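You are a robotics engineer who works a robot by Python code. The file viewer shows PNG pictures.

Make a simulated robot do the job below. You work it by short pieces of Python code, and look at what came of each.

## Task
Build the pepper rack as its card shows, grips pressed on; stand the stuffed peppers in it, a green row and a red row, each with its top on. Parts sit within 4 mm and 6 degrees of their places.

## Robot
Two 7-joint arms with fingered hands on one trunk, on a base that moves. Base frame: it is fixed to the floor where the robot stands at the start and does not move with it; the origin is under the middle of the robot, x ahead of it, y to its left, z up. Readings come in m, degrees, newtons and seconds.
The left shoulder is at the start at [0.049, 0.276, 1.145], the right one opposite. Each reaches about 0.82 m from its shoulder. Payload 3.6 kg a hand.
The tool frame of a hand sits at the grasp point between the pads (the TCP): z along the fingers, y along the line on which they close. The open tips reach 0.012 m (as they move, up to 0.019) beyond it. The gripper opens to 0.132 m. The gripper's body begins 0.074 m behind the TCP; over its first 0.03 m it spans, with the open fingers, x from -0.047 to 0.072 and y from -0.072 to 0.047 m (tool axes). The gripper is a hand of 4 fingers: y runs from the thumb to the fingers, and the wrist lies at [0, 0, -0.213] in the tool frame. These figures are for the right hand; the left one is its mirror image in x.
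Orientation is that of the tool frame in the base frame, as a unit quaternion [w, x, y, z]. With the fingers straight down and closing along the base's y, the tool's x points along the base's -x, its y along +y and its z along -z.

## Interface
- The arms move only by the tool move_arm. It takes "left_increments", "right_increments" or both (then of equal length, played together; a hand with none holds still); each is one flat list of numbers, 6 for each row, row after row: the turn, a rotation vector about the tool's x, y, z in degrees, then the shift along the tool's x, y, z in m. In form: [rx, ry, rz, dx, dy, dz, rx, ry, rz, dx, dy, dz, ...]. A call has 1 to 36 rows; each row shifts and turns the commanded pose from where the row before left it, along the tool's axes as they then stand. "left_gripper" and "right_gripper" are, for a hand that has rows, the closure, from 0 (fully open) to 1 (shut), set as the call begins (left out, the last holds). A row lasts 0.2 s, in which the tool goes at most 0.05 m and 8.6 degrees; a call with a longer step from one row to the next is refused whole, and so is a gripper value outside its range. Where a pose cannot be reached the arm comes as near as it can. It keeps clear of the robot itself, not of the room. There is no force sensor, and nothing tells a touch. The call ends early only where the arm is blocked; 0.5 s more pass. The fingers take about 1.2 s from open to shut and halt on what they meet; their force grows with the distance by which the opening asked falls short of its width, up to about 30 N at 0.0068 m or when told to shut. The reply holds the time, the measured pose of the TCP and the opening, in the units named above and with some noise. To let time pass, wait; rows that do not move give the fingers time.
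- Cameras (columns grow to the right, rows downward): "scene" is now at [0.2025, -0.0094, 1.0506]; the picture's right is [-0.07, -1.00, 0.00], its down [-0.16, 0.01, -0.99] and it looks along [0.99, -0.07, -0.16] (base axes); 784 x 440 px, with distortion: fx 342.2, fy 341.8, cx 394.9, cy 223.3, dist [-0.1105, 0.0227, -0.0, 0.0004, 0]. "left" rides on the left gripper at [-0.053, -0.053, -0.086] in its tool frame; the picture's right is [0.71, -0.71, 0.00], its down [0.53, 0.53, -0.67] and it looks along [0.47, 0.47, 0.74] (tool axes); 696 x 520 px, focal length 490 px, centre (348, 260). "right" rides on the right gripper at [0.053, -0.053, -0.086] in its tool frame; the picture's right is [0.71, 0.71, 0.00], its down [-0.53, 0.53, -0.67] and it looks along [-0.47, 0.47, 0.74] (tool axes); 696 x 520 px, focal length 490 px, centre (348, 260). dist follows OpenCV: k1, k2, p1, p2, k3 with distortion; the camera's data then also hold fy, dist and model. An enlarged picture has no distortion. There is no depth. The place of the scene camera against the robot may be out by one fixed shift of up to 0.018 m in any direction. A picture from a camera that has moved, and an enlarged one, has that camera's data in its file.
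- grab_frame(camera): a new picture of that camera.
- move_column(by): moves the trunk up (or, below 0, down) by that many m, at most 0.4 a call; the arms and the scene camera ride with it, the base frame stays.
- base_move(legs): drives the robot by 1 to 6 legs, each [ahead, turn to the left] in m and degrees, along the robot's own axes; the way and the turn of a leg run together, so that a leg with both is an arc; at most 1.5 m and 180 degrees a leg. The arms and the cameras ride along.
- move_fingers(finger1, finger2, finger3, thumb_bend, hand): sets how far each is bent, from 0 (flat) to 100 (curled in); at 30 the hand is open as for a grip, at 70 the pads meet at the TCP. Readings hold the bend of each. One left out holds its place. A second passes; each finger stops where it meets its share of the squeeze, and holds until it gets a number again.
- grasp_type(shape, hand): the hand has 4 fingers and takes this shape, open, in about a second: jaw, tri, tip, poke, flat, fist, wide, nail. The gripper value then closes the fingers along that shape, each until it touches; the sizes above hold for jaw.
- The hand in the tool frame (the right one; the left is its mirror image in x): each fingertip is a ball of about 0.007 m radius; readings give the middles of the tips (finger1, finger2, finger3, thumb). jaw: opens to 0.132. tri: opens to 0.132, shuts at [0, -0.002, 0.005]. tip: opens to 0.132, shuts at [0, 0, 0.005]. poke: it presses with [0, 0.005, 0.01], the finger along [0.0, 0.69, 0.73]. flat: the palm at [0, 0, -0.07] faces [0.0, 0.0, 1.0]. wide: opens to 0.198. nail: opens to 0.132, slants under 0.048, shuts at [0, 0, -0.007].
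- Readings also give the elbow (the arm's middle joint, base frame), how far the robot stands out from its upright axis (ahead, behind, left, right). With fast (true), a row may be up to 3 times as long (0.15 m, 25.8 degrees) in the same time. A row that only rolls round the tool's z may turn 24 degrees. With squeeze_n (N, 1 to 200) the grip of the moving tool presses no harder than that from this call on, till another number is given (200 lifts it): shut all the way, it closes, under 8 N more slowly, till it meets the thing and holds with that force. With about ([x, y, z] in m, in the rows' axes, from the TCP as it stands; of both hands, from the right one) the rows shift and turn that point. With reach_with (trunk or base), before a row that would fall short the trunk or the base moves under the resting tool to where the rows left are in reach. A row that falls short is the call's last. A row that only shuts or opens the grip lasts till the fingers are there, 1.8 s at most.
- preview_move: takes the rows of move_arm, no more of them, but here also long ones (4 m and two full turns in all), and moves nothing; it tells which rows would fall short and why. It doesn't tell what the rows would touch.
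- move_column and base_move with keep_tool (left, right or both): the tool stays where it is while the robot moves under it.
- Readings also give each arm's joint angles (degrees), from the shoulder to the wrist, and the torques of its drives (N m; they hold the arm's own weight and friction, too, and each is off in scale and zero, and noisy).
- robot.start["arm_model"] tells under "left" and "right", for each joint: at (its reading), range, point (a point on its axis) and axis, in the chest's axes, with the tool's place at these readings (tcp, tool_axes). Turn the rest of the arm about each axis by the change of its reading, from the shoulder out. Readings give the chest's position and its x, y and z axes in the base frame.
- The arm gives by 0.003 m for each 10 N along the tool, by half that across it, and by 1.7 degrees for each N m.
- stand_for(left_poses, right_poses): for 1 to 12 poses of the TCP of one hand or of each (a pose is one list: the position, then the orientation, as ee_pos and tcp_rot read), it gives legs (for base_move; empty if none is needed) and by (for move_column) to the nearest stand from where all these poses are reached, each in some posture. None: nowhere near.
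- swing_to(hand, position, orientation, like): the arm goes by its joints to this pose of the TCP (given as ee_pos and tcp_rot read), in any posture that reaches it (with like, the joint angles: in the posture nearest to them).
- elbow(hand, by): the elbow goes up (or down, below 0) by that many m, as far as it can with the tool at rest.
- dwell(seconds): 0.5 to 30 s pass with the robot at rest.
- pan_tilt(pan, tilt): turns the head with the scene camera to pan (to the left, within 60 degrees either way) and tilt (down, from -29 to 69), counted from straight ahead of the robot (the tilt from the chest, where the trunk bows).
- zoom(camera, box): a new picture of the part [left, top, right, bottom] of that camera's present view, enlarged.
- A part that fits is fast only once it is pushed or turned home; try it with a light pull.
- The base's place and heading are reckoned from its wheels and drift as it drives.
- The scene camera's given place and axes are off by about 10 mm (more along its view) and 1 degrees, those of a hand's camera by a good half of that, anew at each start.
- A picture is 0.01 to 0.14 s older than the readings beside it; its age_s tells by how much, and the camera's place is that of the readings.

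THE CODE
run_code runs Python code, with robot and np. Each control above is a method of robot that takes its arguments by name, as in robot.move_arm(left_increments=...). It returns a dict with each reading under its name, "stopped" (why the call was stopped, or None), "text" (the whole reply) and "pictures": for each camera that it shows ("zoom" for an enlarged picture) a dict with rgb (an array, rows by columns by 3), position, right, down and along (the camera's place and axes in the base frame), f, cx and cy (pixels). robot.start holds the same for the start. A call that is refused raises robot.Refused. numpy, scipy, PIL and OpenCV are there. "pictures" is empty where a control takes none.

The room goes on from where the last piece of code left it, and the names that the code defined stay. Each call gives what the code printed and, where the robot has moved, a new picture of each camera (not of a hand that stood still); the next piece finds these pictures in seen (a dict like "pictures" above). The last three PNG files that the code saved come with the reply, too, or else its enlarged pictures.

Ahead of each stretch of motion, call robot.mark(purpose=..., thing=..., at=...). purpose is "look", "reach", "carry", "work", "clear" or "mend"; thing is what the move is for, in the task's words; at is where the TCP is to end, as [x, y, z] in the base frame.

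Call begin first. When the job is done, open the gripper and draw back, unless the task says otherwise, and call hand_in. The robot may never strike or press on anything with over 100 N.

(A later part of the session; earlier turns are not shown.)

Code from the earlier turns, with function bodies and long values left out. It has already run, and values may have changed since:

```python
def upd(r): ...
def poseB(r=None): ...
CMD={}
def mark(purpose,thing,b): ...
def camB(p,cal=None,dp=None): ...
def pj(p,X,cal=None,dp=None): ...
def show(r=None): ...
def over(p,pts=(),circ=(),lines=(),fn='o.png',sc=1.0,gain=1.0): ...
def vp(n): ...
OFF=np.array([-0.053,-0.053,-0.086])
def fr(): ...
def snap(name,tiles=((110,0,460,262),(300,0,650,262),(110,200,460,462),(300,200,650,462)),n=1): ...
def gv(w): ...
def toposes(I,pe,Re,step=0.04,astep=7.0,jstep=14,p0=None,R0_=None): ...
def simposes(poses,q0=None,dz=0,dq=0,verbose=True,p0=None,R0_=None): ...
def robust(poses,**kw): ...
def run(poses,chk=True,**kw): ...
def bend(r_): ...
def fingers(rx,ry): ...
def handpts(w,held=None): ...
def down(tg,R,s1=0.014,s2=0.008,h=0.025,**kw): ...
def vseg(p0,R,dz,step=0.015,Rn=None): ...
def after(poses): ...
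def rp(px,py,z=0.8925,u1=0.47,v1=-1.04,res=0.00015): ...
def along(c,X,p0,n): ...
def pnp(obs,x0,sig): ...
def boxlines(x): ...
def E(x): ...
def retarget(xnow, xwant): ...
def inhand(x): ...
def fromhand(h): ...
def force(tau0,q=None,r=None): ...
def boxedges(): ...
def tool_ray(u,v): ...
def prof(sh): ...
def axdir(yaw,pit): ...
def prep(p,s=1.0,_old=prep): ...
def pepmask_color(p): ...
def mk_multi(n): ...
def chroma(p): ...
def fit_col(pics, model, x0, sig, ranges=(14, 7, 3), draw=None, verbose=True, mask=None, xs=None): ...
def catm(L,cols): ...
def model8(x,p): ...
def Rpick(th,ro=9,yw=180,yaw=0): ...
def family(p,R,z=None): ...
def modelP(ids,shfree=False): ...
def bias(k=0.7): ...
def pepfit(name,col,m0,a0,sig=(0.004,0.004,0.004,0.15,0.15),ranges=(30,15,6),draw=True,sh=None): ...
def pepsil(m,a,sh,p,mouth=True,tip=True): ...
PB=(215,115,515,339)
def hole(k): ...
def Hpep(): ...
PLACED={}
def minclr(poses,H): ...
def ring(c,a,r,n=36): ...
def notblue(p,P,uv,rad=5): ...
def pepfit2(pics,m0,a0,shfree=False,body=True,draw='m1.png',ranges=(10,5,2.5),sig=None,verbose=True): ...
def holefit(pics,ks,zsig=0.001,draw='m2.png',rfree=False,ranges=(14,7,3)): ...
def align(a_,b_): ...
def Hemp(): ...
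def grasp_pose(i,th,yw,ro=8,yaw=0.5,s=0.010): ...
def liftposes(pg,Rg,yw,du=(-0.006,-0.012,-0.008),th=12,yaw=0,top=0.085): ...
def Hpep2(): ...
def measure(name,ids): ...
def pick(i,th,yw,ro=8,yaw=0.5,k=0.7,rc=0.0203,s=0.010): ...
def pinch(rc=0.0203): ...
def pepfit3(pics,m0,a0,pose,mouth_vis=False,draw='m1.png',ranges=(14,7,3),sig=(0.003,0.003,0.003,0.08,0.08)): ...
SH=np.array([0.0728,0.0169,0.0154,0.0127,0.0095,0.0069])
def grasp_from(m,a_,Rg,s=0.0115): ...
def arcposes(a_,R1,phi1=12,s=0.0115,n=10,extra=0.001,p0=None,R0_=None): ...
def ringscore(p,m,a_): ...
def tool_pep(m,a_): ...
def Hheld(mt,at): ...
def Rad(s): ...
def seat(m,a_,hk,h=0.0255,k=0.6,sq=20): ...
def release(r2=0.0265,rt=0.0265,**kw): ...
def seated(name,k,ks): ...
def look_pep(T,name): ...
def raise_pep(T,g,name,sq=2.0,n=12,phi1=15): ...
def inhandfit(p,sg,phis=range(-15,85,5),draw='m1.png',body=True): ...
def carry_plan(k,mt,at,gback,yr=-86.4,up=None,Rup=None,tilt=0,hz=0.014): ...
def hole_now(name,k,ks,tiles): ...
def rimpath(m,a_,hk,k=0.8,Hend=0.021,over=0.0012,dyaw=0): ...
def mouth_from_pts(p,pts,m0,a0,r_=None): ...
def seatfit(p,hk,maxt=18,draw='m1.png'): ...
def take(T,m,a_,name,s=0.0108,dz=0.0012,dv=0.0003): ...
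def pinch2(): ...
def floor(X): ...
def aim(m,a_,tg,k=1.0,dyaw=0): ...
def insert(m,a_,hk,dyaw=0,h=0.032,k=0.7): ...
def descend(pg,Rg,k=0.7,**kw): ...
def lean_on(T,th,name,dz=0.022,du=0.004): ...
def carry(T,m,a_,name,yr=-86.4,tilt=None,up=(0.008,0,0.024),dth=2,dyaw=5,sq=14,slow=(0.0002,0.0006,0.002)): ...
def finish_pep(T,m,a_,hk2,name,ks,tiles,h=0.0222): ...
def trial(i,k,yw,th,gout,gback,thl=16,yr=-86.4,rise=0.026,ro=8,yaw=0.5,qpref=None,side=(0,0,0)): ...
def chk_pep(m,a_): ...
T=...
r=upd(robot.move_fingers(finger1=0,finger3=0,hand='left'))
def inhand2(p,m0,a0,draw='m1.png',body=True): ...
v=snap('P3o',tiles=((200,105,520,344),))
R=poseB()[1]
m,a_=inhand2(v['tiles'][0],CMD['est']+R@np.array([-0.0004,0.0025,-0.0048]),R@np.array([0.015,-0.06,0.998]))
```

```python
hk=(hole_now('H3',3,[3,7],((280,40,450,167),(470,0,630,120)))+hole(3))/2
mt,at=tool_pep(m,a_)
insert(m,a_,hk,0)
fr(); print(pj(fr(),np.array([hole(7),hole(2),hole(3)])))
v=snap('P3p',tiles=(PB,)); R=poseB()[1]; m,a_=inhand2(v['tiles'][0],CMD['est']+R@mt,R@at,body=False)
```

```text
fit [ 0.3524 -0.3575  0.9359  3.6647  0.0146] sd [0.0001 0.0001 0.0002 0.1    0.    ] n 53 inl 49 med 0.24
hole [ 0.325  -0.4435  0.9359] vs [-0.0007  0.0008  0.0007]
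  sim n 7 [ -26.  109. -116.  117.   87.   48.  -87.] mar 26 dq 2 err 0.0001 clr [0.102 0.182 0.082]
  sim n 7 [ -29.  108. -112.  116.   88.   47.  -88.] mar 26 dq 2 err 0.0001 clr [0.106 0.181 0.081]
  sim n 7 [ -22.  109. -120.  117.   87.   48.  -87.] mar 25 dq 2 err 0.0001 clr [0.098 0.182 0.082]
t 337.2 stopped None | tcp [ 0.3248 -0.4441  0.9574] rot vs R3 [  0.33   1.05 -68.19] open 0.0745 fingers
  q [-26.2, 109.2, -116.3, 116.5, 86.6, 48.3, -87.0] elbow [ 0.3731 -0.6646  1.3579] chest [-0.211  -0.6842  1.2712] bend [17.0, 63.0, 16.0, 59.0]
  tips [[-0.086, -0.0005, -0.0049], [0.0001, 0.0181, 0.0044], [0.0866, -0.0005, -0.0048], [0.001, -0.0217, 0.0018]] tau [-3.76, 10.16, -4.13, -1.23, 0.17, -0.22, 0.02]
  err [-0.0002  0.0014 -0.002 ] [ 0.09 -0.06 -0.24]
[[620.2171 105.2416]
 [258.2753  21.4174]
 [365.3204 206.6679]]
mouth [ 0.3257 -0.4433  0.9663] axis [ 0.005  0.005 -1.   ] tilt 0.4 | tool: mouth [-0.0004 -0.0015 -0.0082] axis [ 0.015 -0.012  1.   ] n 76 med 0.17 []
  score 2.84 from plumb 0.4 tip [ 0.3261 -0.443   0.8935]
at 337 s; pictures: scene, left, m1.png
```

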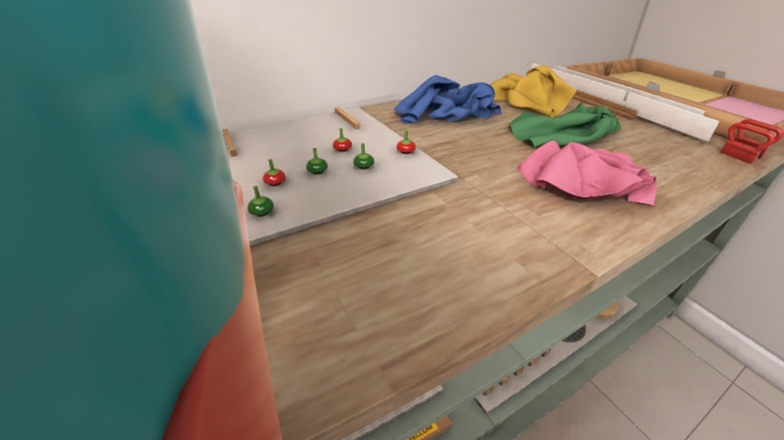

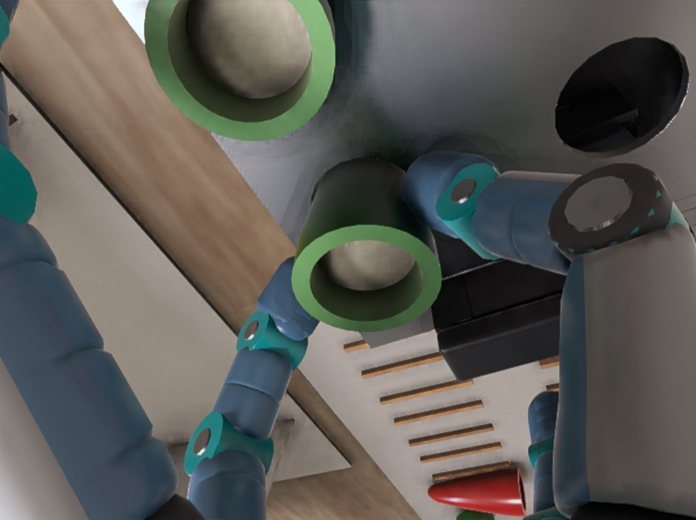

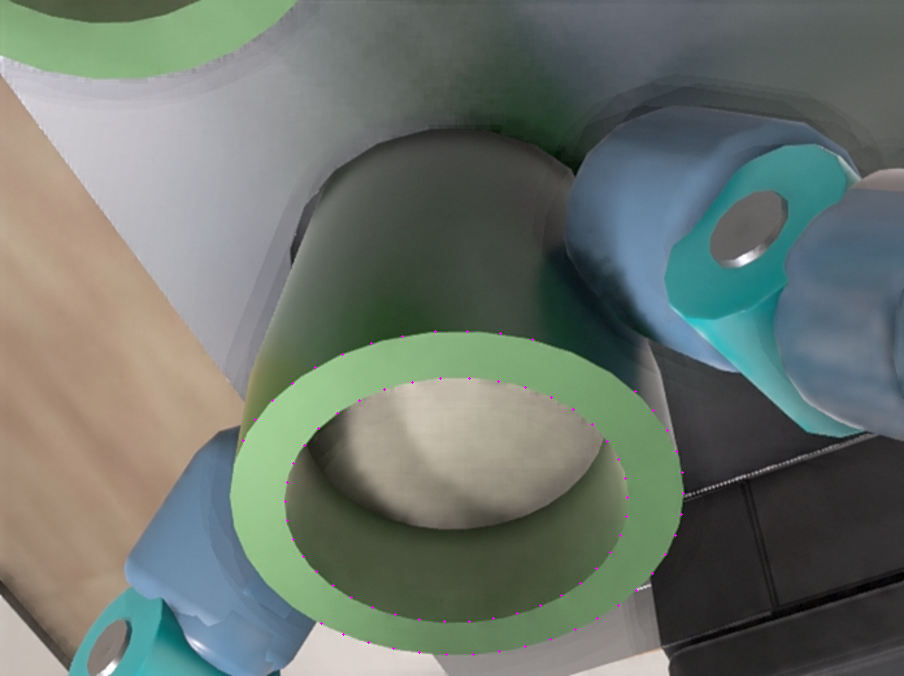

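```python
tl3=(PB,(520,20,696,152))
hk2=hole_now('H3b',3,[7],tl3)
out=finish_pep(T,m,a_,hk2,'H3c',[7],tl3,h=0.0226)
```

```text
fit [ 0.3531 -0.3574  0.9356  3.5845  0.0145] sd [0.0007 0.0004 0.0003 0.4913 0.    ] n 30 inl 29 med 0.3
hole [ 0.3255 -0.4433  0.9356] vs [-0.0002  0.001   0.0004]
t 338.2 stopped None | tcp [ 0.3245 -0.4453  0.952 ] rot vs R3 [ -0.07   0.88 -67.94] open 0.0793 fingers
  q [-26.0, 108.0, -115.9, 115.7, 87.3, 48.3, -87.2] elbow [ 0.3734 -0.6631  1.3556] chest [-0.211  -0.6844  1.2712] bend [12.0, 61.0, 16.0, 62.0]
  tips [[-0.0915, 0.0002, -0.0074], [-0.0003, 0.0215, 0.0054], [0.0866, -0.0005, -0.0048], [0.0, -0.0223, 0.0057]] tau [-4.13, 9.18, -3.94, 0.02, -0.06, -0.22, 0.02]
  err [-0.0002  0.0001  0.0008] [-0.04 -0.27  0.02]
fit [ 0.3531 -0.3574  0.9358  3.5849  0.0145] sd [0.0007 0.0004 0.0004 0.4914 0.    ] n 19 inl 19 med 0.36
hole [ 0.3255 -0.4433  0.9358] vs [-0.0002  0.001   0.0006]
mouth [ 0.3262 -0.4445  0.9563] axis [-0.038  0.003 -0.999] tilt 2.2 | tool: mouth [ 0.0001 -0.0013 -0.0055] axis [-0.005  0.025  1.   ] n 75 med 0.14 []
off [ 0.0007 -0.0012  0.0205]
t 339.5 stopped None | tcp [ 0.3245 -0.444   0.9513] rot vs R3 [ -0.19   0.91 -67.94] open 0.0882 fingers
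  q [-26.0, 108.0, -115.9, 115.7, 87.3, 48.2, -87.2] elbow [ 0.3715 -0.6598  1.3542] chest [-0.2111 -0.6843  1.2712] bend [3.0, 59.0, 16.0, 58.0]
  tips [[-0.0985, 0.0, -0.0107], [0.0003, 0.0246, 0.007], [0.0866, -0.0005, -0.0048], [-0.0007, -0.0279, 0.0061]] tau [-4.03, 10.02, -4.05, -1.05, 0.11, -0.13, 0.07]
fit [ 0.3537 -0.3564  0.9364  3.6017  0.0145] sd [0.0007 0.0004 0.0004 0.495  0.    ] n 18 inl 17 med 0.32
hole [ 0.3261 -0.4423  0.9364] vs [0.0004 0.002  0.0012]
SEAT tilt 1.1 [-0.016  0.01  -1.   ] mouth-hole [ 0.0003 -0.0015  0.0201] score 2.83
at 339 s; pictures: scene, left, m1.png
```

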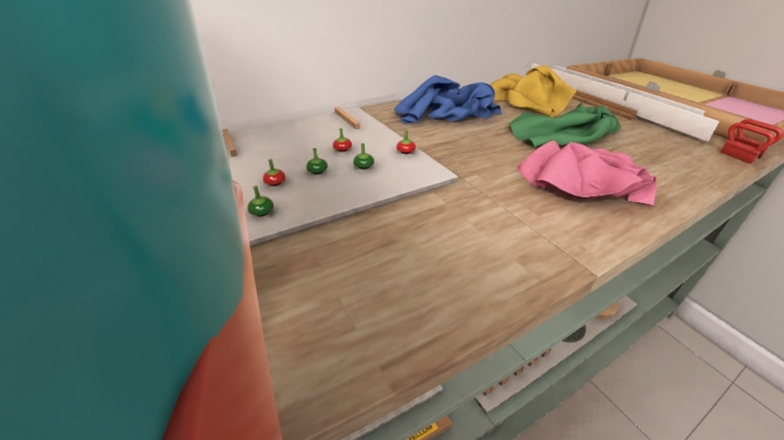

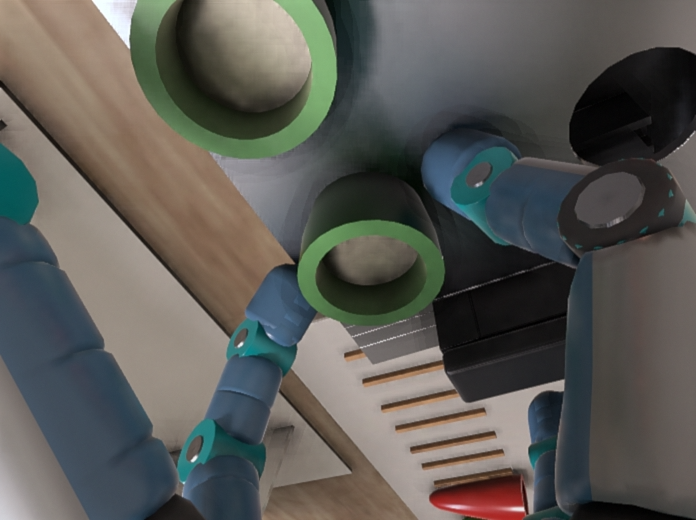

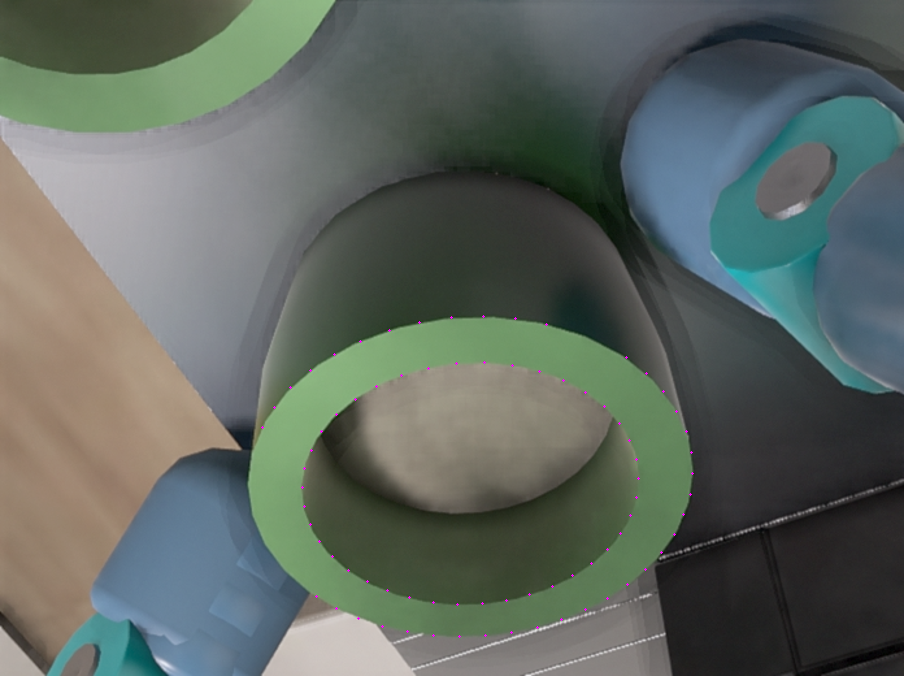

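```python
LYING={7}; print(gout,gback,PLACED)
LY=LYING; 
def trial7(**kw):
    global LYING
    LYING=set(); t=trial(7,7,180,**kw); LYING={7}; return t
T=trial7(th=13,gout=gout,gback=gback,thl=18,ro=2,yr=-104)
print(minclr(T['out'],Hemp()))
```

```text
Traceback (most recent call last):
  File "code228", line 2, in <module>
    LYING={7}; print(gout,gback,PLACED)
                     ^^^^
NameError: name 'gout' is not defined
at 339 s; pictures: none, as the robot has not moved
```

```python
print(T['gback'],T['I']['Q'][::4].round(0),PLACED)
gback=T['gback']; gout=[list(T['I']['Q'][i]) for i in (8,15,22)]
def trial7(**kw):
    global LYING
    LYING=set(); 
    try: t=trial(7,7,180,**kw)
    finally: LYING={7}
    return t
T3=T
T=trial7(th=13,gout=gout,gback=gback,thl=18,ro=2,yr=-104)
print(minclr(T['out'],Hemp()))
```

```text
[[-30, 128, -70, 115, 30, 35, -100], [-28, 118, -118, 118, 75, 55, -80]] [[ -32.  104. -120.  113.   91.   57. -133.]
 [ -28.  114. -116.  117.   80.   52. -115.]
 [ -24.  123. -105.  117.   67.   40. -105.]
 [ -24.  127.  -89.  115.   51.   28.  -97.]
 [ -28.  126.  -71.  110.   29.   24.  -95.]
 [ -35.  123.  -54.  104.   11.   25.  -89.]] {4: 0.958, 0: 0.958, 1: 0.958, 5: 0.958, 6: 0.958, 2: 0.958, 3: 0.958}
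plan end [-37. 126. -46. 122.  17.  13. -94.] {'hor': 0.176, 'zc': 0.014, 'card': 0.105, 'hcard': 0.148, 'wall': 0.135, 'shelf': 0.04, 'mar': 18.388, 'tilt': 13.159, 'sv': 0.036, 'len': 0.339, 'err': 0.0, 'cost': 6.55}
  sim n 38 [-31. 132. -52. 128.  21.  20. -91.] mar 9 dq 8 err 0.0001 clr [0.102 0.174 0.038]
  sim n 38 [-33. 132. -50. 127.  22.  20. -93.] mar 4 dq 8 err 0.0001 clr [0.106 0.174 0.037]
  sim n 38 [-29. 132. -54. 128.  19.  20. -90.] mar 13 dq 7 err 0.0001 clr [0.098 0.174 0.039]
 at grasp [-57. 120. -24. 118.   8.   8. -85.] ok True clr [-0.007  0.002  0.014  0.028  0.019  0.026  0.035  0.043  0.028  0.02   0.015  0.033  0.056  0.052  0.048  0.044  0.041  0.039  0.037  0.02   0.016
  0.022]
plan end [ -36.  116. -110.  107.   72.   55. -104.] {'hor': 0.137, 'zc': 0.012, 'card': 0.109, 'hcard': 0.101, 'wall': 0.125, 'shelf': 0.038, 'mar': 15.312, 'tilt': 20.953, 'sv': 0.064, 'len': 0.38, 'err': 0.0, 'cost': 9.531}
  sim n 55 [ -35.  116. -111.  107.   72.   55. -104.] mar 9 dq 8 err 0.0001 clr [0.102 0.152 0.038]
  sim n 55 [ -38.  115. -107.  107.   73.   54. -104.] mar 4 dq 8 err 0.0001 clr [0.106 0.152 0.037]
  sim n 55 [ -32.  116. -115.  107.   71.   55. -104.] mar 13 dq 7 err 0.0001 clr [0.098 0.152 0.039]
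 ok True clr [0.016 0.017 0.018 0.02  0.022 0.024 0.026 0.029 0.032 0.034 0.02  0.038 0.035 0.022 0.022 0.019 0.012]
[-0.007  0.002  0.014  0.028  0.019  0.026  0.035  0.043  0.028  0.02   0.015  0.033  0.056  0.052  0.048  0.044  0.039  0.027  0.016  0.01   0.014
  0.021]
at 339 s; pictures: none, as the robot has not moved
```

```python
mark('reach','red pepper',T['pg']); run(T['out'],squeeze_n=40); m,a_=look_pep(T,'P7a')
```

```text
t 344.3 stopped None | tcp [ 0.3267 -0.7623  0.9245] rot vs R3 [ -19.98   -2.99 -178.15] open 0.0875 fingers
  q [-34.8, 127.0, -48.5, 122.3, 18.8, 13.4, -95.4] elbow [ 0.345  -0.745   1.4202] chest [-0.2111 -0.6846  1.2709] bend [3.0, 58.0, 6.0, 58.0]
  tips [[-0.0985, 0.0, -0.0107], [-0.0003, 0.0274, 0.005], [0.0966, -0.0007, -0.0104], [0.0002, -0.026, 0.0054]] tau [3.4, 7.77, -0.15, -0.84, 0.12, -0.04, 0.08]
  err [0.0012 0.0001 0.0009] [ 0.13 -0.19 -0.02]
mouth [ 0.3265 -0.7633  0.8855] axis [-0.989  0.003 -0.145] tilt 81.7 | tool: mouth [-0.0088  0.0001  0.0377] axis [0.933 0.024 0.36 ] n 65 med 0.28 sd [0.0002 0.0002 0.0004 0.0041 0.0026]
mouth [ 0.3262 -0.763   0.8851] axis [-0.989  0.    -0.145] | tool: mouth [-0.0087  0.0004  0.0382] axis [0.933 0.021 0.36 ] pinch s -0.0037 axis off [-0.0121  0.0003  0.0313] n 128 med 0.21
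use [ 0.3262 -0.7629  0.8851] yaw -0.0
at 344 s; pictures: scene, left, m1.png
```

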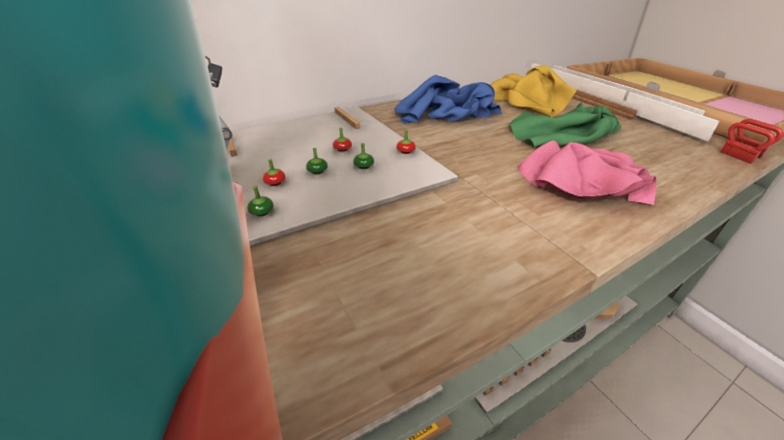

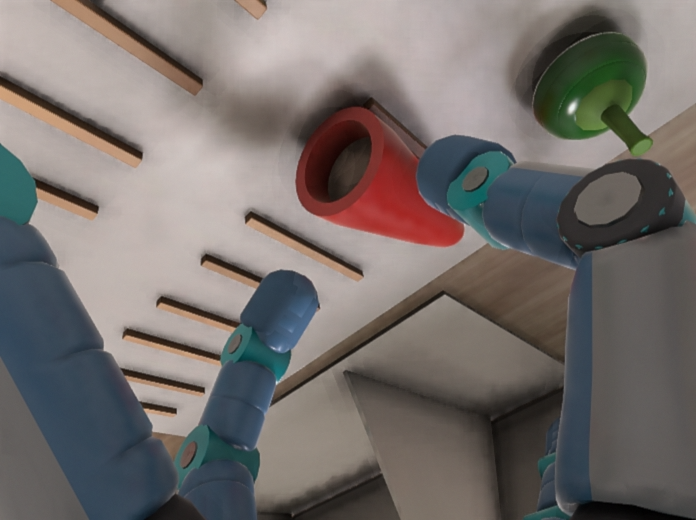

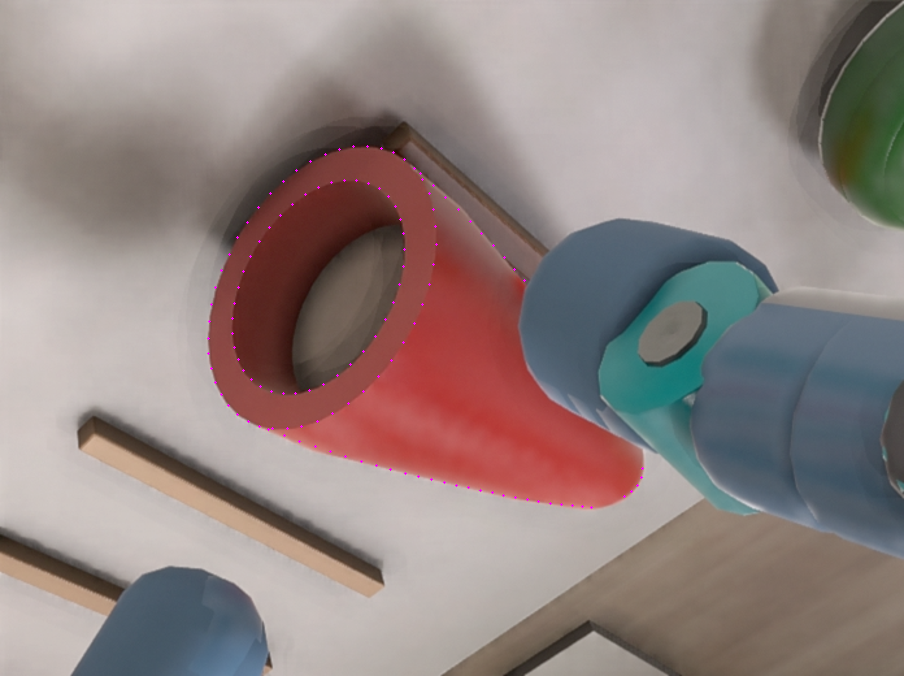

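```python
snap('gC1',tiles=((490,10,696,164),))
g=take(T,m,a_,'P7b',dz=0.0012,s=0.0106); print(g)
```

```text
t 345.7 stopped None | tcp [ 0.3173 -0.762   0.8901] rot vs R3 [ -19.77   -3.02 -177.94] open 0.0875 fingers
  q [-50.0, 120.9, -32.1, 119.6, 11.7, 8.3, -88.6] elbow [ 0.3583 -0.737   1.3881] chest [-0.211  -0.6846  1.2709] bend [3.0, 58.0, 6.0, 58.0]
  tips [[-0.0985, 0.0, -0.0107], [-0.0003, 0.0274, 0.005], [0.0966, -0.0007, -0.0104], [0.0002, -0.026, 0.0054]] tau [2.86, 6.14, 0.25, -0.38, 0.03, -0.08, 0.06]
  err [0.0018 0.0011 0.0008] [ 0.13 -0.31  0.21]
landed off by [ 0.0002 -0.0001  0.0004]
mouth [ 0.3259 -0.7632  0.886 ] axis [-0.99   0.    -0.142] | tool: mouth [-0.0095 -0.0007  0.0024] axis [0.934 0.025 0.356] pinch s 0.01 axis off [-0.0002 -0.0005  0.0005] n 134 med 0.23
s 0.01 axis - pinch [ 0.0001 -0.     -0.0005] y -0.0005
t 346.9 stopped None | tcp [ 0.3172 -0.762   0.8902] rot vs R3 [ -19.77   -3.02 -177.94] open 0.0862 fingers
  q [-49.9, 120.9, -32.2, 119.6, 11.7, 8.2, -88.6] elbow [ 0.3583 -0.737   1.3881] chest [-0.2111 -0.6845  1.2709] bend [3.0, 60.0, 6.0, 62.0]
  tips [[-0.0985, 0.0, -0.0107], [0.0003, 0.0235, 0.0067], [0.0966, -0.0007, -0.0104], [0.0002, -0.019, 0.0055]] tau [2.14, 5.82, 0.33, -0.57, 0.05, 0.01, 0.02]
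(array([ 0.3259, -0.7632,  0.886 ]), array([-0.9898,  0.0005, -0.1424]), np.float64(0.010000095493868133))
at 347 s; pictures: scene, left, 841_zoom.png, 845_zoom.png
```

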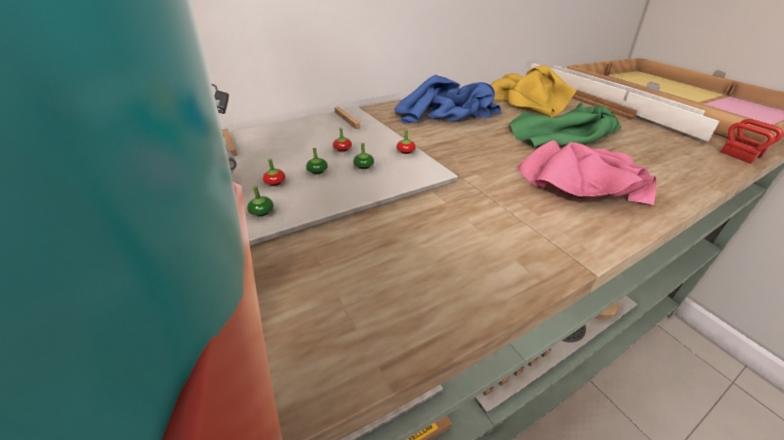

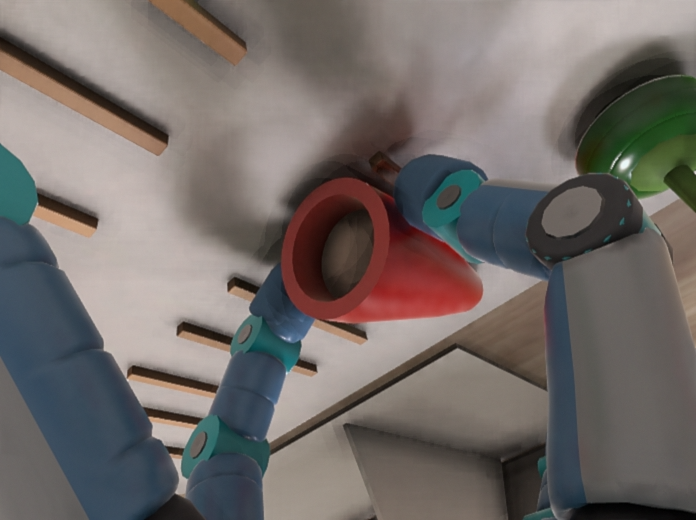

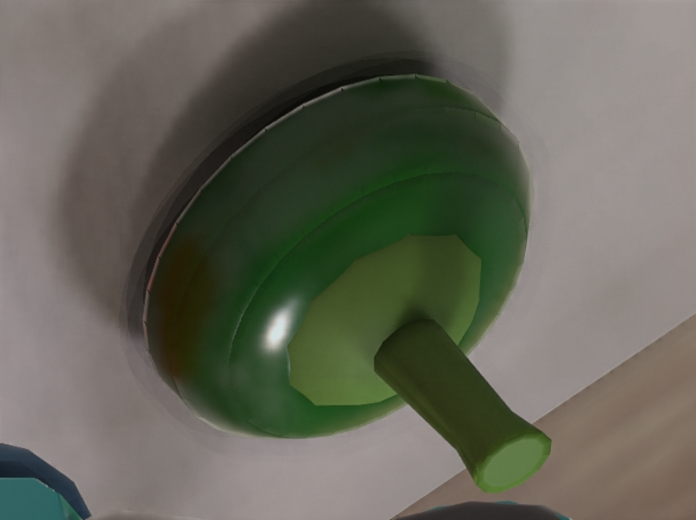

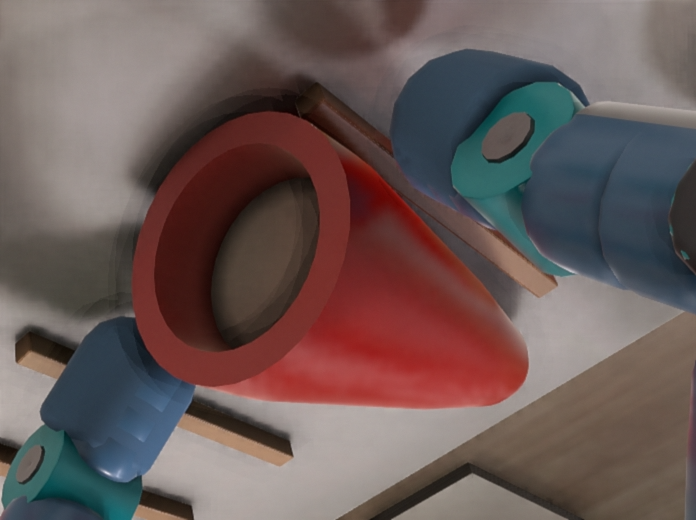

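```python
snap('gC2',tiles=((520,50,696,182),))
m,a_=raise_pep(T,g,'P7c',sq=1.9,phi1=16); LYING=set()
```

```text
sim n 12 [-39. 129. -42. 128.  17.  13. -90.] mar 9 dq 3 err 0.0001 clr [0.111 0.19  0.052]
  sim n 12 [-39. 128. -42. 128.  13.  12. -87.] mar 6 dq 4 err 0.0001 clr [0.114 0.19  0.051]
  sim n 12 [-39. 130. -43. 129.  21.  14. -94.] mar 12 dq 3 err 0.0001 clr [0.107 0.19  0.053]
t 349.6 stopped None | tcp [ 0.2757 -0.7616  0.9366] rot vs R3 [ -27.43   -0.05 -177.18] open 0.0861 fingers
  q [-35.0, 129.7, -46.6, 129.3, 17.4, 13.1, -91.5] elbow [ 0.3364 -0.7537  1.4322] chest [-0.2113 -0.6848  1.2709] bend [3.0, 60.0, 5.0, 62.0]
  tips [[-0.0985, 0.0, -0.0107], [0.0003, 0.0235, 0.0067], [0.0959, 0.0001, -0.0087], [0.0003, -0.0199, 0.0049]] tau [3.64, 7.17, 0.25, -0.49, 0.05, 0.06, 0.05]
  err [0.0002 0.0013 0.0009] [ 0.08 -0.4   0.21]
mouth [ 0.2761 -0.7605  0.9411] axis [-0.447 -0.013 -0.895] | tool: mouth [ 0.0007  0.0011 -0.0043] axis [ 0.155 -0.009  0.988] pinch s 0.0096 axis off [ 0.0022  0.001  -0.0003] n 113 med 0.16
  score 2.88 from plumb 26.5 in hand 8.9 tip [ 0.2436 -0.7614  0.876 ]
at 350 s; pictures: scene, left, m1.png
```

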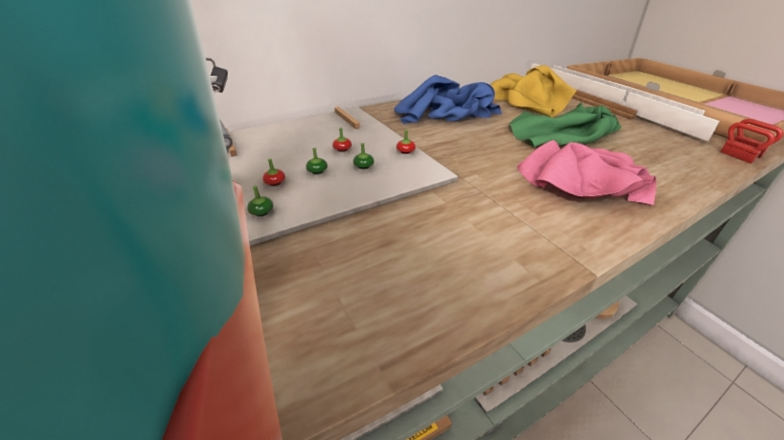

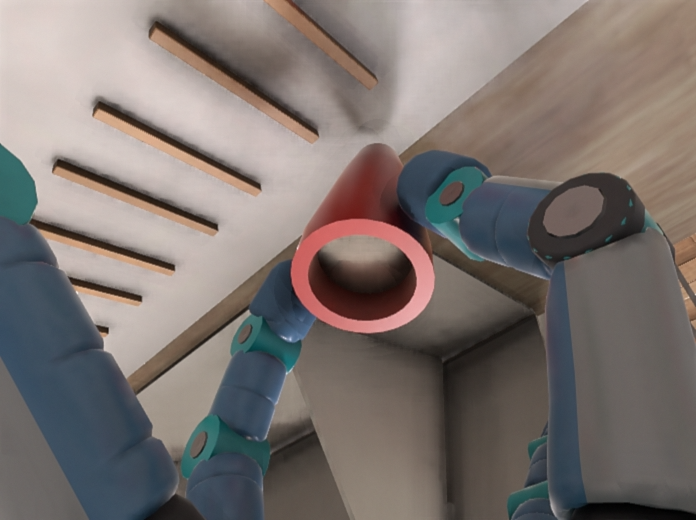

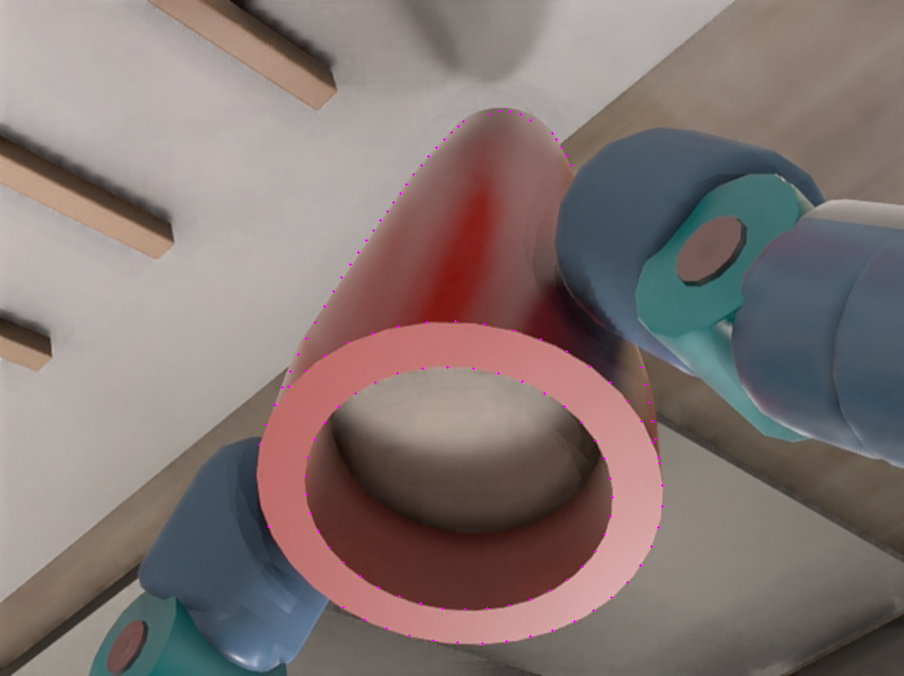

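```python
m,a_=lean_on(T,26,'P7d',dz=0.02,du=0.008)
```

```text
sim n 4 [-37. 130. -46. 122.  16.  29. -90.] mar 16 dq 4 err 0.0001 clr [0.11  0.178 0.046]
  sim n 4 [-36. 129. -47. 122.  12.  28. -88.] mar 16 dq 4 err 0.0001 clr [0.113 0.178 0.045]
  sim n 4 [-39. 132. -46. 122.  19.  29. -93.] mar 15 dq 4 err 0.0001 clr [0.107 0.178 0.048]
[0.028 0.034 0.038 0.04 ]
t 350.8 stopped None | tcp [ 0.2852 -0.7606  0.9571] rot vs R3 [ -40.36    0.13 -174.6 ] open 0.0861 fingers
  q [-36.2, 131.7, -48.6, 122.5, 18.1, 30.1, -93.0] elbow [ 0.3281 -0.7583  1.438 ] chest [-0.2109 -0.6848  1.2707] bend [3.0, 60.0, 5.0, 62.0]
  tips [[-0.0985, 0.0, -0.0107], [0.0003, 0.0235, 0.0067], [0.0959, 0.0001, -0.0087], [0.0003, -0.0199, 0.0049]] tau [2.87, 7.17, -0.01, -1.2, -0.04, 0.29, 0.1]
  err [0.0018 0.0024 0.0014] [0.26 0.03 0.26]
mouth [ 0.2854 -0.7602  0.9619] axis [-0.454 -0.013 -0.891] | tool: mouth [ 0.0019  0.0009 -0.0042] axis [ 0.017 -0.011  1.   ] pinch s 0.0097 axis off [ 0.002   0.0008 -0.    ] n 124 med 0.3
  score 2.87 from plumb 27.0 in hand 0.9 tip [ 0.2524 -0.7612  0.8971]
at 351 s; pictures: scene, left, m1.png
```

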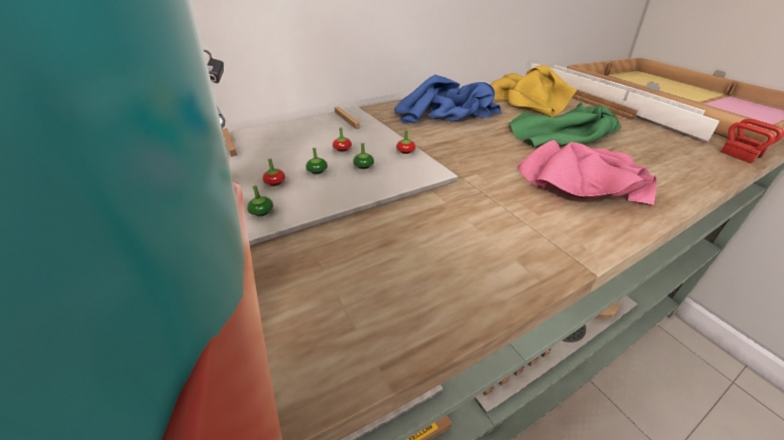

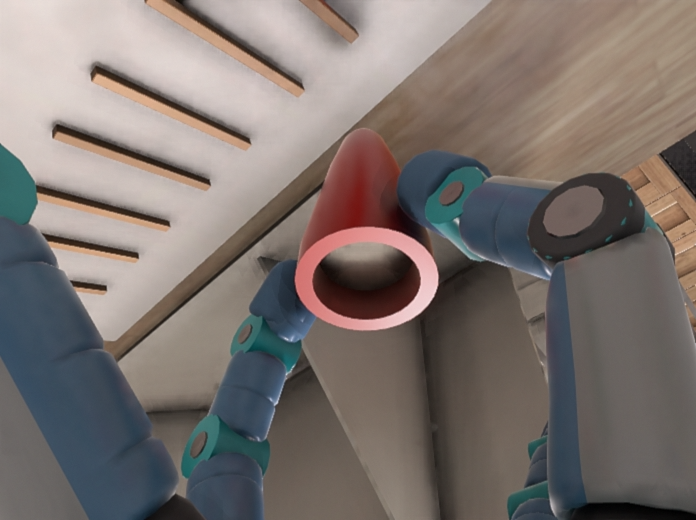

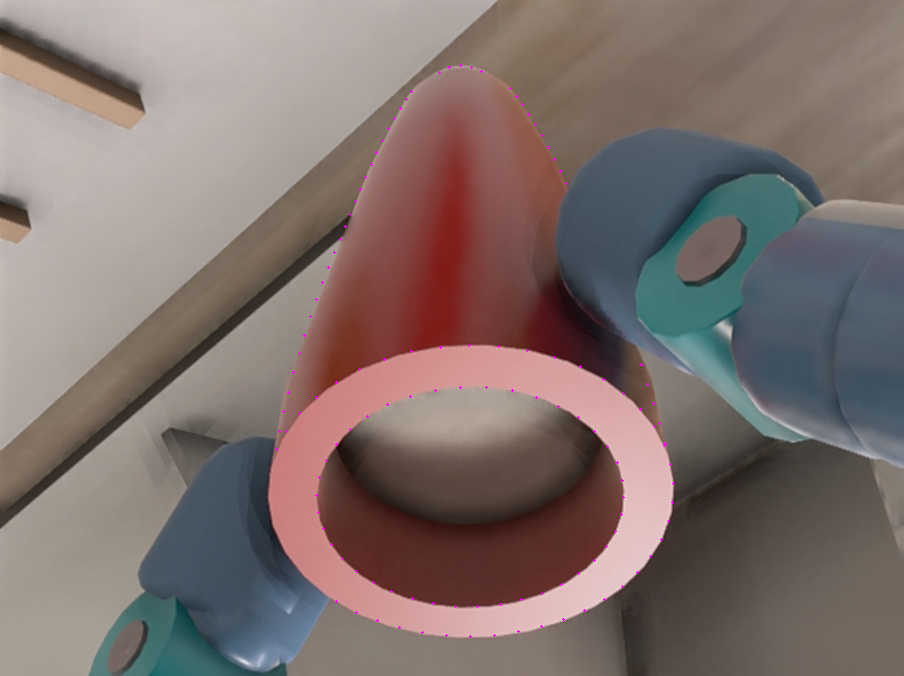

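```python
m,a_=carry(T,m,a_,'P7e',yr=-105,up=(0.004,0.004,0.008),dth=0,dyaw=2,slow=(0.0005,0.0015),sq=14)
```

```text
plan end [ -37.  116. -109.  107.   72.   53. -104.] {'hor': 0.105, 'zc': 0.011, 'card': 0.11, 'hcard': 0.099, 'wall': 0.122, 'shelf': 0.04, 'mar': 14.782, 'tilt': 26.003, 'sv': 0.065, 'len': 0.381, 'err': 0.0, 'cost': 8.964}
  sim n 19 [ -36.  116. -109.  107.   72.   53. -104.] mar 15 dq 7 err 0.0001 clr [0.107 0.151 0.04 ]
  sim n 19 [ -33.  115. -112.  106.   72.   52. -104.] mar 16 dq 7 err 0.0001 clr [0.11  0.151 0.035]
  sim n 19 [ -40.  116. -107.  107.   72.   54. -104.] mar 13 dq 6 err 0.0001 clr [0.104 0.151 0.043]
 ok True axis at end [ 0.  0. -1.] clr [0.022 0.026 0.024 0.022 0.021 0.02  0.02  0.021 0.024 0.027 0.031 0.031 0.027 0.049 0.037 0.021 0.022 0.02  0.011]
[[   0.287   -0.759    0.964  -35.     131.     -50.     122.      19.      30.     -93.   ]
 [   0.322   -0.706    0.962  -36.     132.     -60.     123.      32.      27.     -86.   ]
 [   0.35    -0.651    0.97   -36.     132.     -71.     122.      43.      28.     -81.   ]
 [   0.369   -0.603    0.986  -35.     130.     -82.     120.      53.      34.     -81.   ]
 [   0.38    -0.558    1.011  -36.     130.     -92.     118.      60.      41.     -85.   ]
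 [   0.385   -0.515    1.04   -37.     129.    -101.     117.      65.      49.     -92.   ]
 [   0.389   -0.477    1.054  -38.     125.    -107.     114.      69.      53.     -98.   ]
 [   0.392   -0.447    1.031  -37.     118.    -109.     109.      71.      53.    -103.   ]]
t 355.4 stopped None | tcp [ 0.3918 -0.4356  1.0188] rot vs R3 [   0.44    1.53 -104.69] open 0.0862 fingers
  q [-33.1, 116.0, -113.3, 106.3, 70.7, 53.8, -103.6] elbow [ 0.3612 -0.6816  1.39  ] chest [-0.2111 -0.6845  1.2708] bend [3.0, 60.0, 0.0, 62.0]
  tips [[-0.0985, 0.0, -0.0107], [0.0003, 0.0235, 0.0067], [0.0977, 0.0, -0.0106], [0.0011, -0.0209, 0.0059]] tau [-3.06, 10.75, -4.18, -1.52, 0.2, -0.22, 0.03]
  err [-0.0009  0.003   0.001 ] [0.21 0.13 0.3 ]
mouth [ 0.39   -0.4387  1.0234] axis [-0.01   0.039 -0.999] | tool: mouth [ 0.0027  0.0006 -0.0038] axis [-0.016  0.005  1.   ] pinch s 0.0093 axis off [0.0026 0.0007 0.    ] n 123 med 0.33
  score 2.88 from plumb 2.3 in hand -0.9 tip [ 0.3893 -0.4358  0.9507]
at 355 s; pictures: scene, left, m1.png
```

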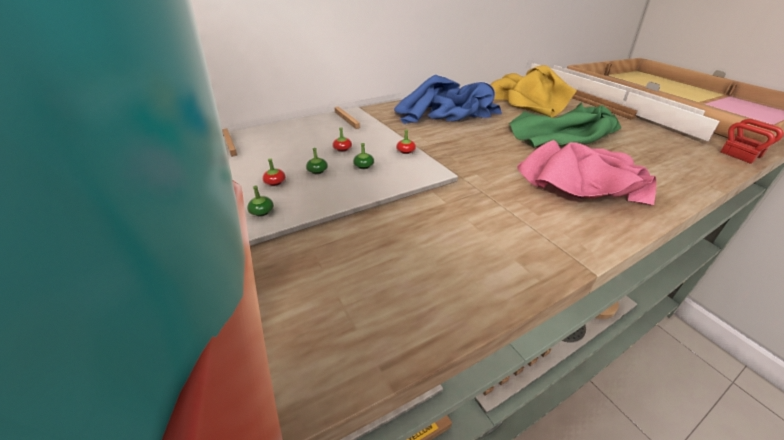

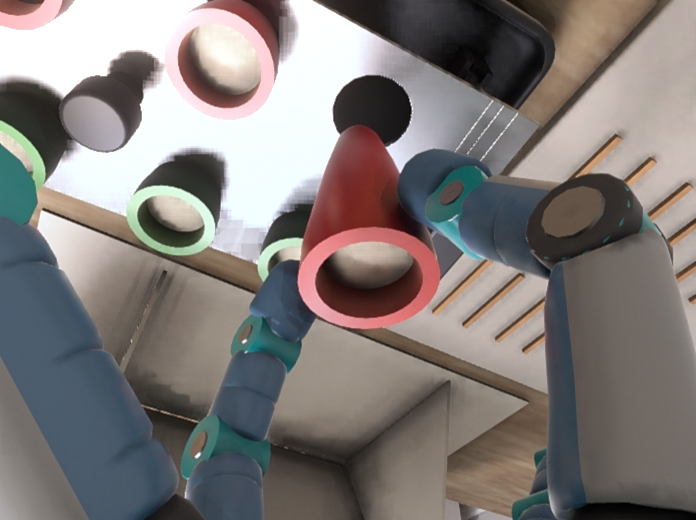

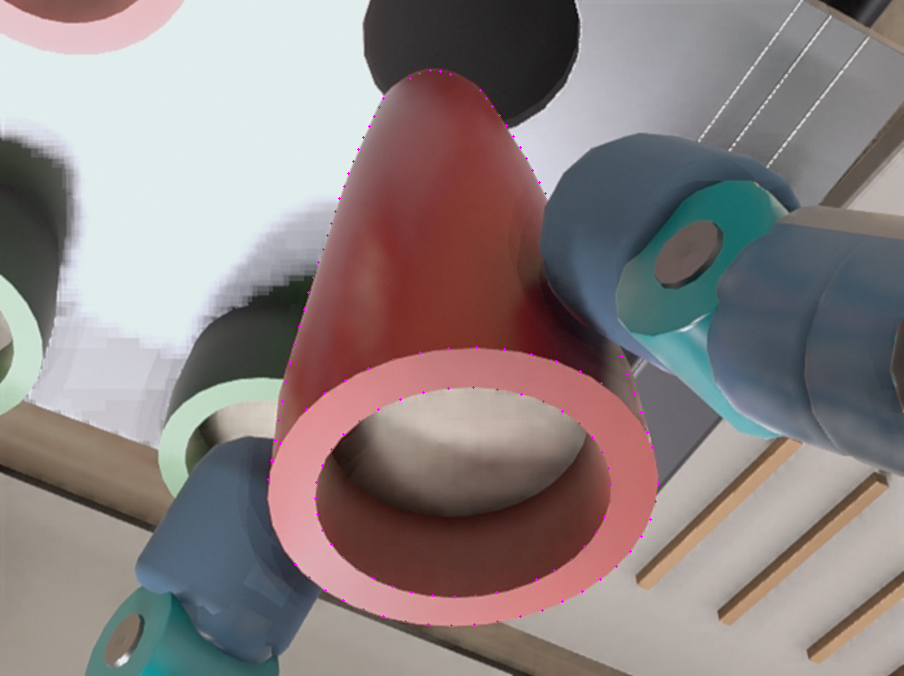

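```python
hk=hole_now('H7',7,[7],((290,45,460,172),(130,0,310,135),(100,150,260,270)))
m6,a6=seatfit(vp('H7')[2],hole(6),9,draw=None); m2_,a2_=seatfit(vp('H7')[3],hole(2),9,draw=None)
hk0=hk.copy(); hk=(hk+hole(7))/2
mt,at=tool_pep(m,a_)
insert(m,a_,hk,0)
print(pj(fr(),np.array([m6,m2_,hole(3)+[0,0,0.02]])))
v=snap('P7f',tiles=(PB,)); R=poseB()[1]; m,a_=inhand2(v['tiles'][0],CMD['est']+R@mt,R@at,body=False)
```

```text
fit [ 0.3548 -0.3581  0.9374  3.6093  0.0145] sd [0.0007 0.0004 0.0005 0.5001 0.    ] n 29 inl 29 med 0.17
hole [ 0.3929 -0.4399  0.9374] vs [0.0015 0.0003 0.0022]
SEAT tilt 2.4 [-0.012 -0.04  -0.999] mouth-hole [0.0003 0.0006 0.0199] score 2.65
SEAT tilt 0.5 [-0.009  0.002 -1.   ] mouth-hole [-0.0002 -0.0003  0.0205] score 2.86
  sim n 7 [ -30.  108. -111.  103.   77.   51. -107.] mar 31 dq 1 err 0.0 clr [0.102 0.16  0.086]
  sim n 7 [ -33.  108. -107.  103.   78.   50. -107.] mar 30 dq 1 err 0.0 clr [0.106 0.16  0.085]
  sim n 7 [ -27.  109. -115.  103.   77.   51. -107.] mar 31 dq 1 err 0.0 clr [0.098 0.16  0.087]
t 357.2 stopped None | tcp [ 0.3934 -0.4384  0.9641] rot vs R3 [  -0.7    -1.48 -104.69] open 0.0862 fingers
  q [-30.8, 108.5, -111.2, 102.8, 77.0, 52.0, -107.1] elbow [ 0.3724 -0.6618  1.3579] chest [-0.2111 -0.6844  1.2707] bend [3.0, 60.0, 0.0, 62.0]
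  tips [[-0.0985, 0.0, -0.0107], [0.0003, 0.0235, 0.0067], [0.0977, 0.0, -0.0106], [0.0011, -0.0209, 0.0059]] tau [-3.87, 10.7, -4.1, -1.53, 0.19, -0.16, 0.02]
  err [-0.001   0.0009  0.0009] [-0.21 -0.11  0.3 ]
[[150.9409 169.036 ]
 [106.0371 342.1478]
 [270.9823 381.311 ]]
mouth [ 0.392  -0.4408  0.9679] axis [ 0.005  0.007 -1.   ] tilt 0.5 | tool: mouth [ 0.003   0.0008 -0.0036] axis [-0.03   0.008  1.   ] n 85 med 0.13 []
  score 2.88 from plumb 0.5 tip [ 0.3924 -0.4403  0.8951]
at 357 s; pictures: scene, left, m1.png
```

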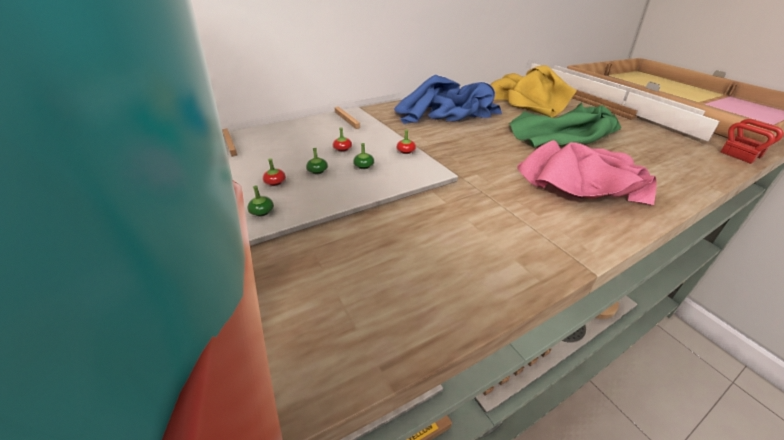

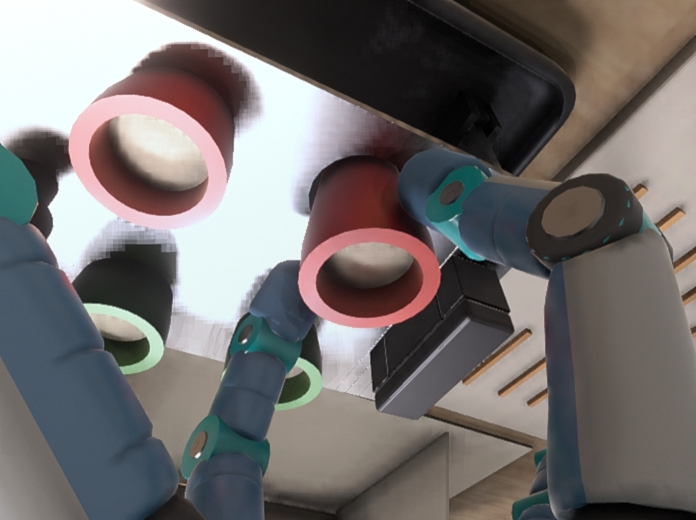

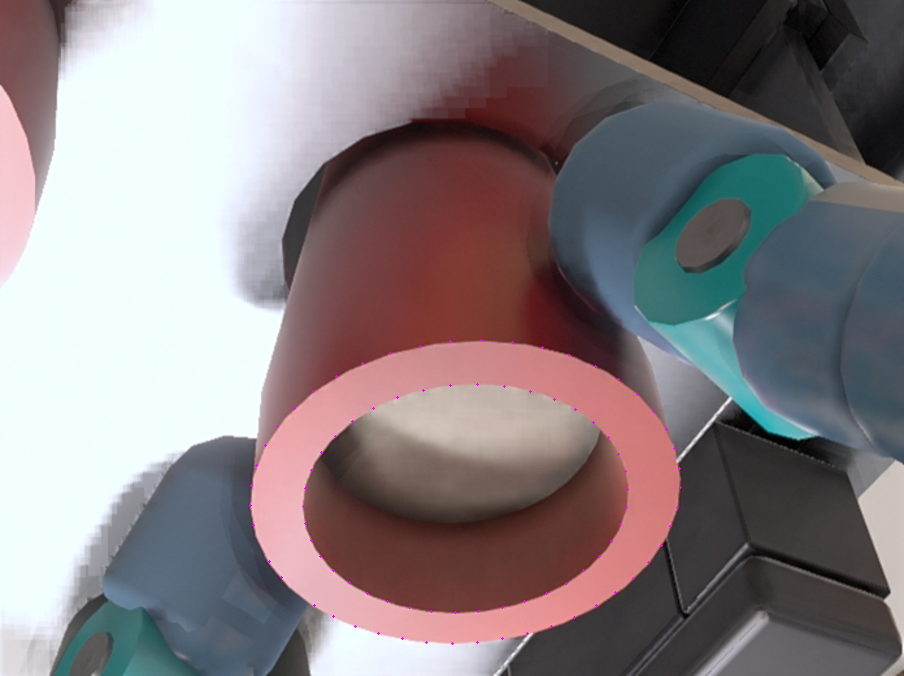

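```python
v=snap('P7g',tiles=(PB,(40,70,260,235)))
m6,a6=seatfit(v['tiles'][1],hole(6),9,draw=None); h6=m6+a6*0.0203; d=h6-hole(6); print(d, hole(7))
hk2=hole(7)+d*[1,1,0.5]; print(hk2)
X,_=ring(hk2,np.array([0,0,1.]),0.0146,48)
over(v['tiles'][0],lines=[np.vstack([X,X[:1]])],fn='m1.png',sc=1.4)
```

```text
SEAT tilt 2.3 [-0.012 -0.038 -0.999] mouth-hole [0.0001 0.0009 0.0196] score 2.7
[-0.0002  0.0001 -0.0007] [ 0.3914 -0.4402  0.9352]
[ 0.3912 -0.4401  0.9349]
at 357 s; pictures: m1.png
```

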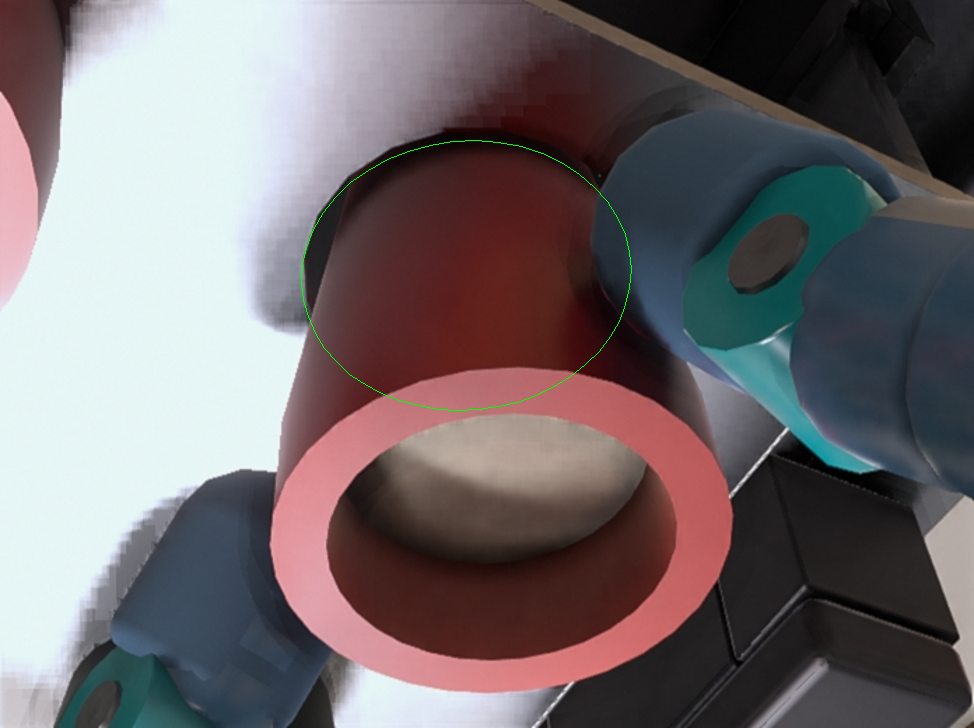

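```python
hk2=np.array([0.3919,-0.4398,0.9349]); mt,at=tool_pep(m,a_); seat(m,a_,hk2,h=0.0226,k=0.9,sq=4)
fr(); R=poseB()[1]; m,a_=chk_pep(CMD['est']+R@mt,R@at); print(m-hk2)
```

```text
t 358.2 stopped None | tcp [ 0.3943 -0.4364  0.9528] rot vs R3 [  -1.27   -1.64 -104.69] open 0.0862 fingers
  q [-30.6, 106.6, -110.7, 101.1, 77.4, 52.0, -106.9] elbow [ 0.3716 -0.6547  1.3474] chest [-0.211  -0.6841  1.2707] bend [3.0, 60.0, 0.0, 63.0]
  tips [[-0.0985, 0.0, -0.0107], [0.0003, 0.0235, 0.0067], [0.0977, 0.0, -0.0106], [0.0011, -0.0209, 0.0059]] tau [-4.88, 11.36, -4.51, -1.64, 0.18, -0.03, 0.1]
  err [ 0.0001  0.0018 -0.0001] [-0.21 -0.1   0.3 ]
mouth [ 0.3927 -0.4383  0.9569] axis [-0.043 -0.118 -0.992] tilt 7.2 | tool: mouth [ 0.0021  0.001  -0.0041] axis [0.095 0.02  0.995] n 83 med 0.13 []
[0.0008 0.0015 0.022 ]
at 358 s; pictures: scene, left, 882_zoom.png
```

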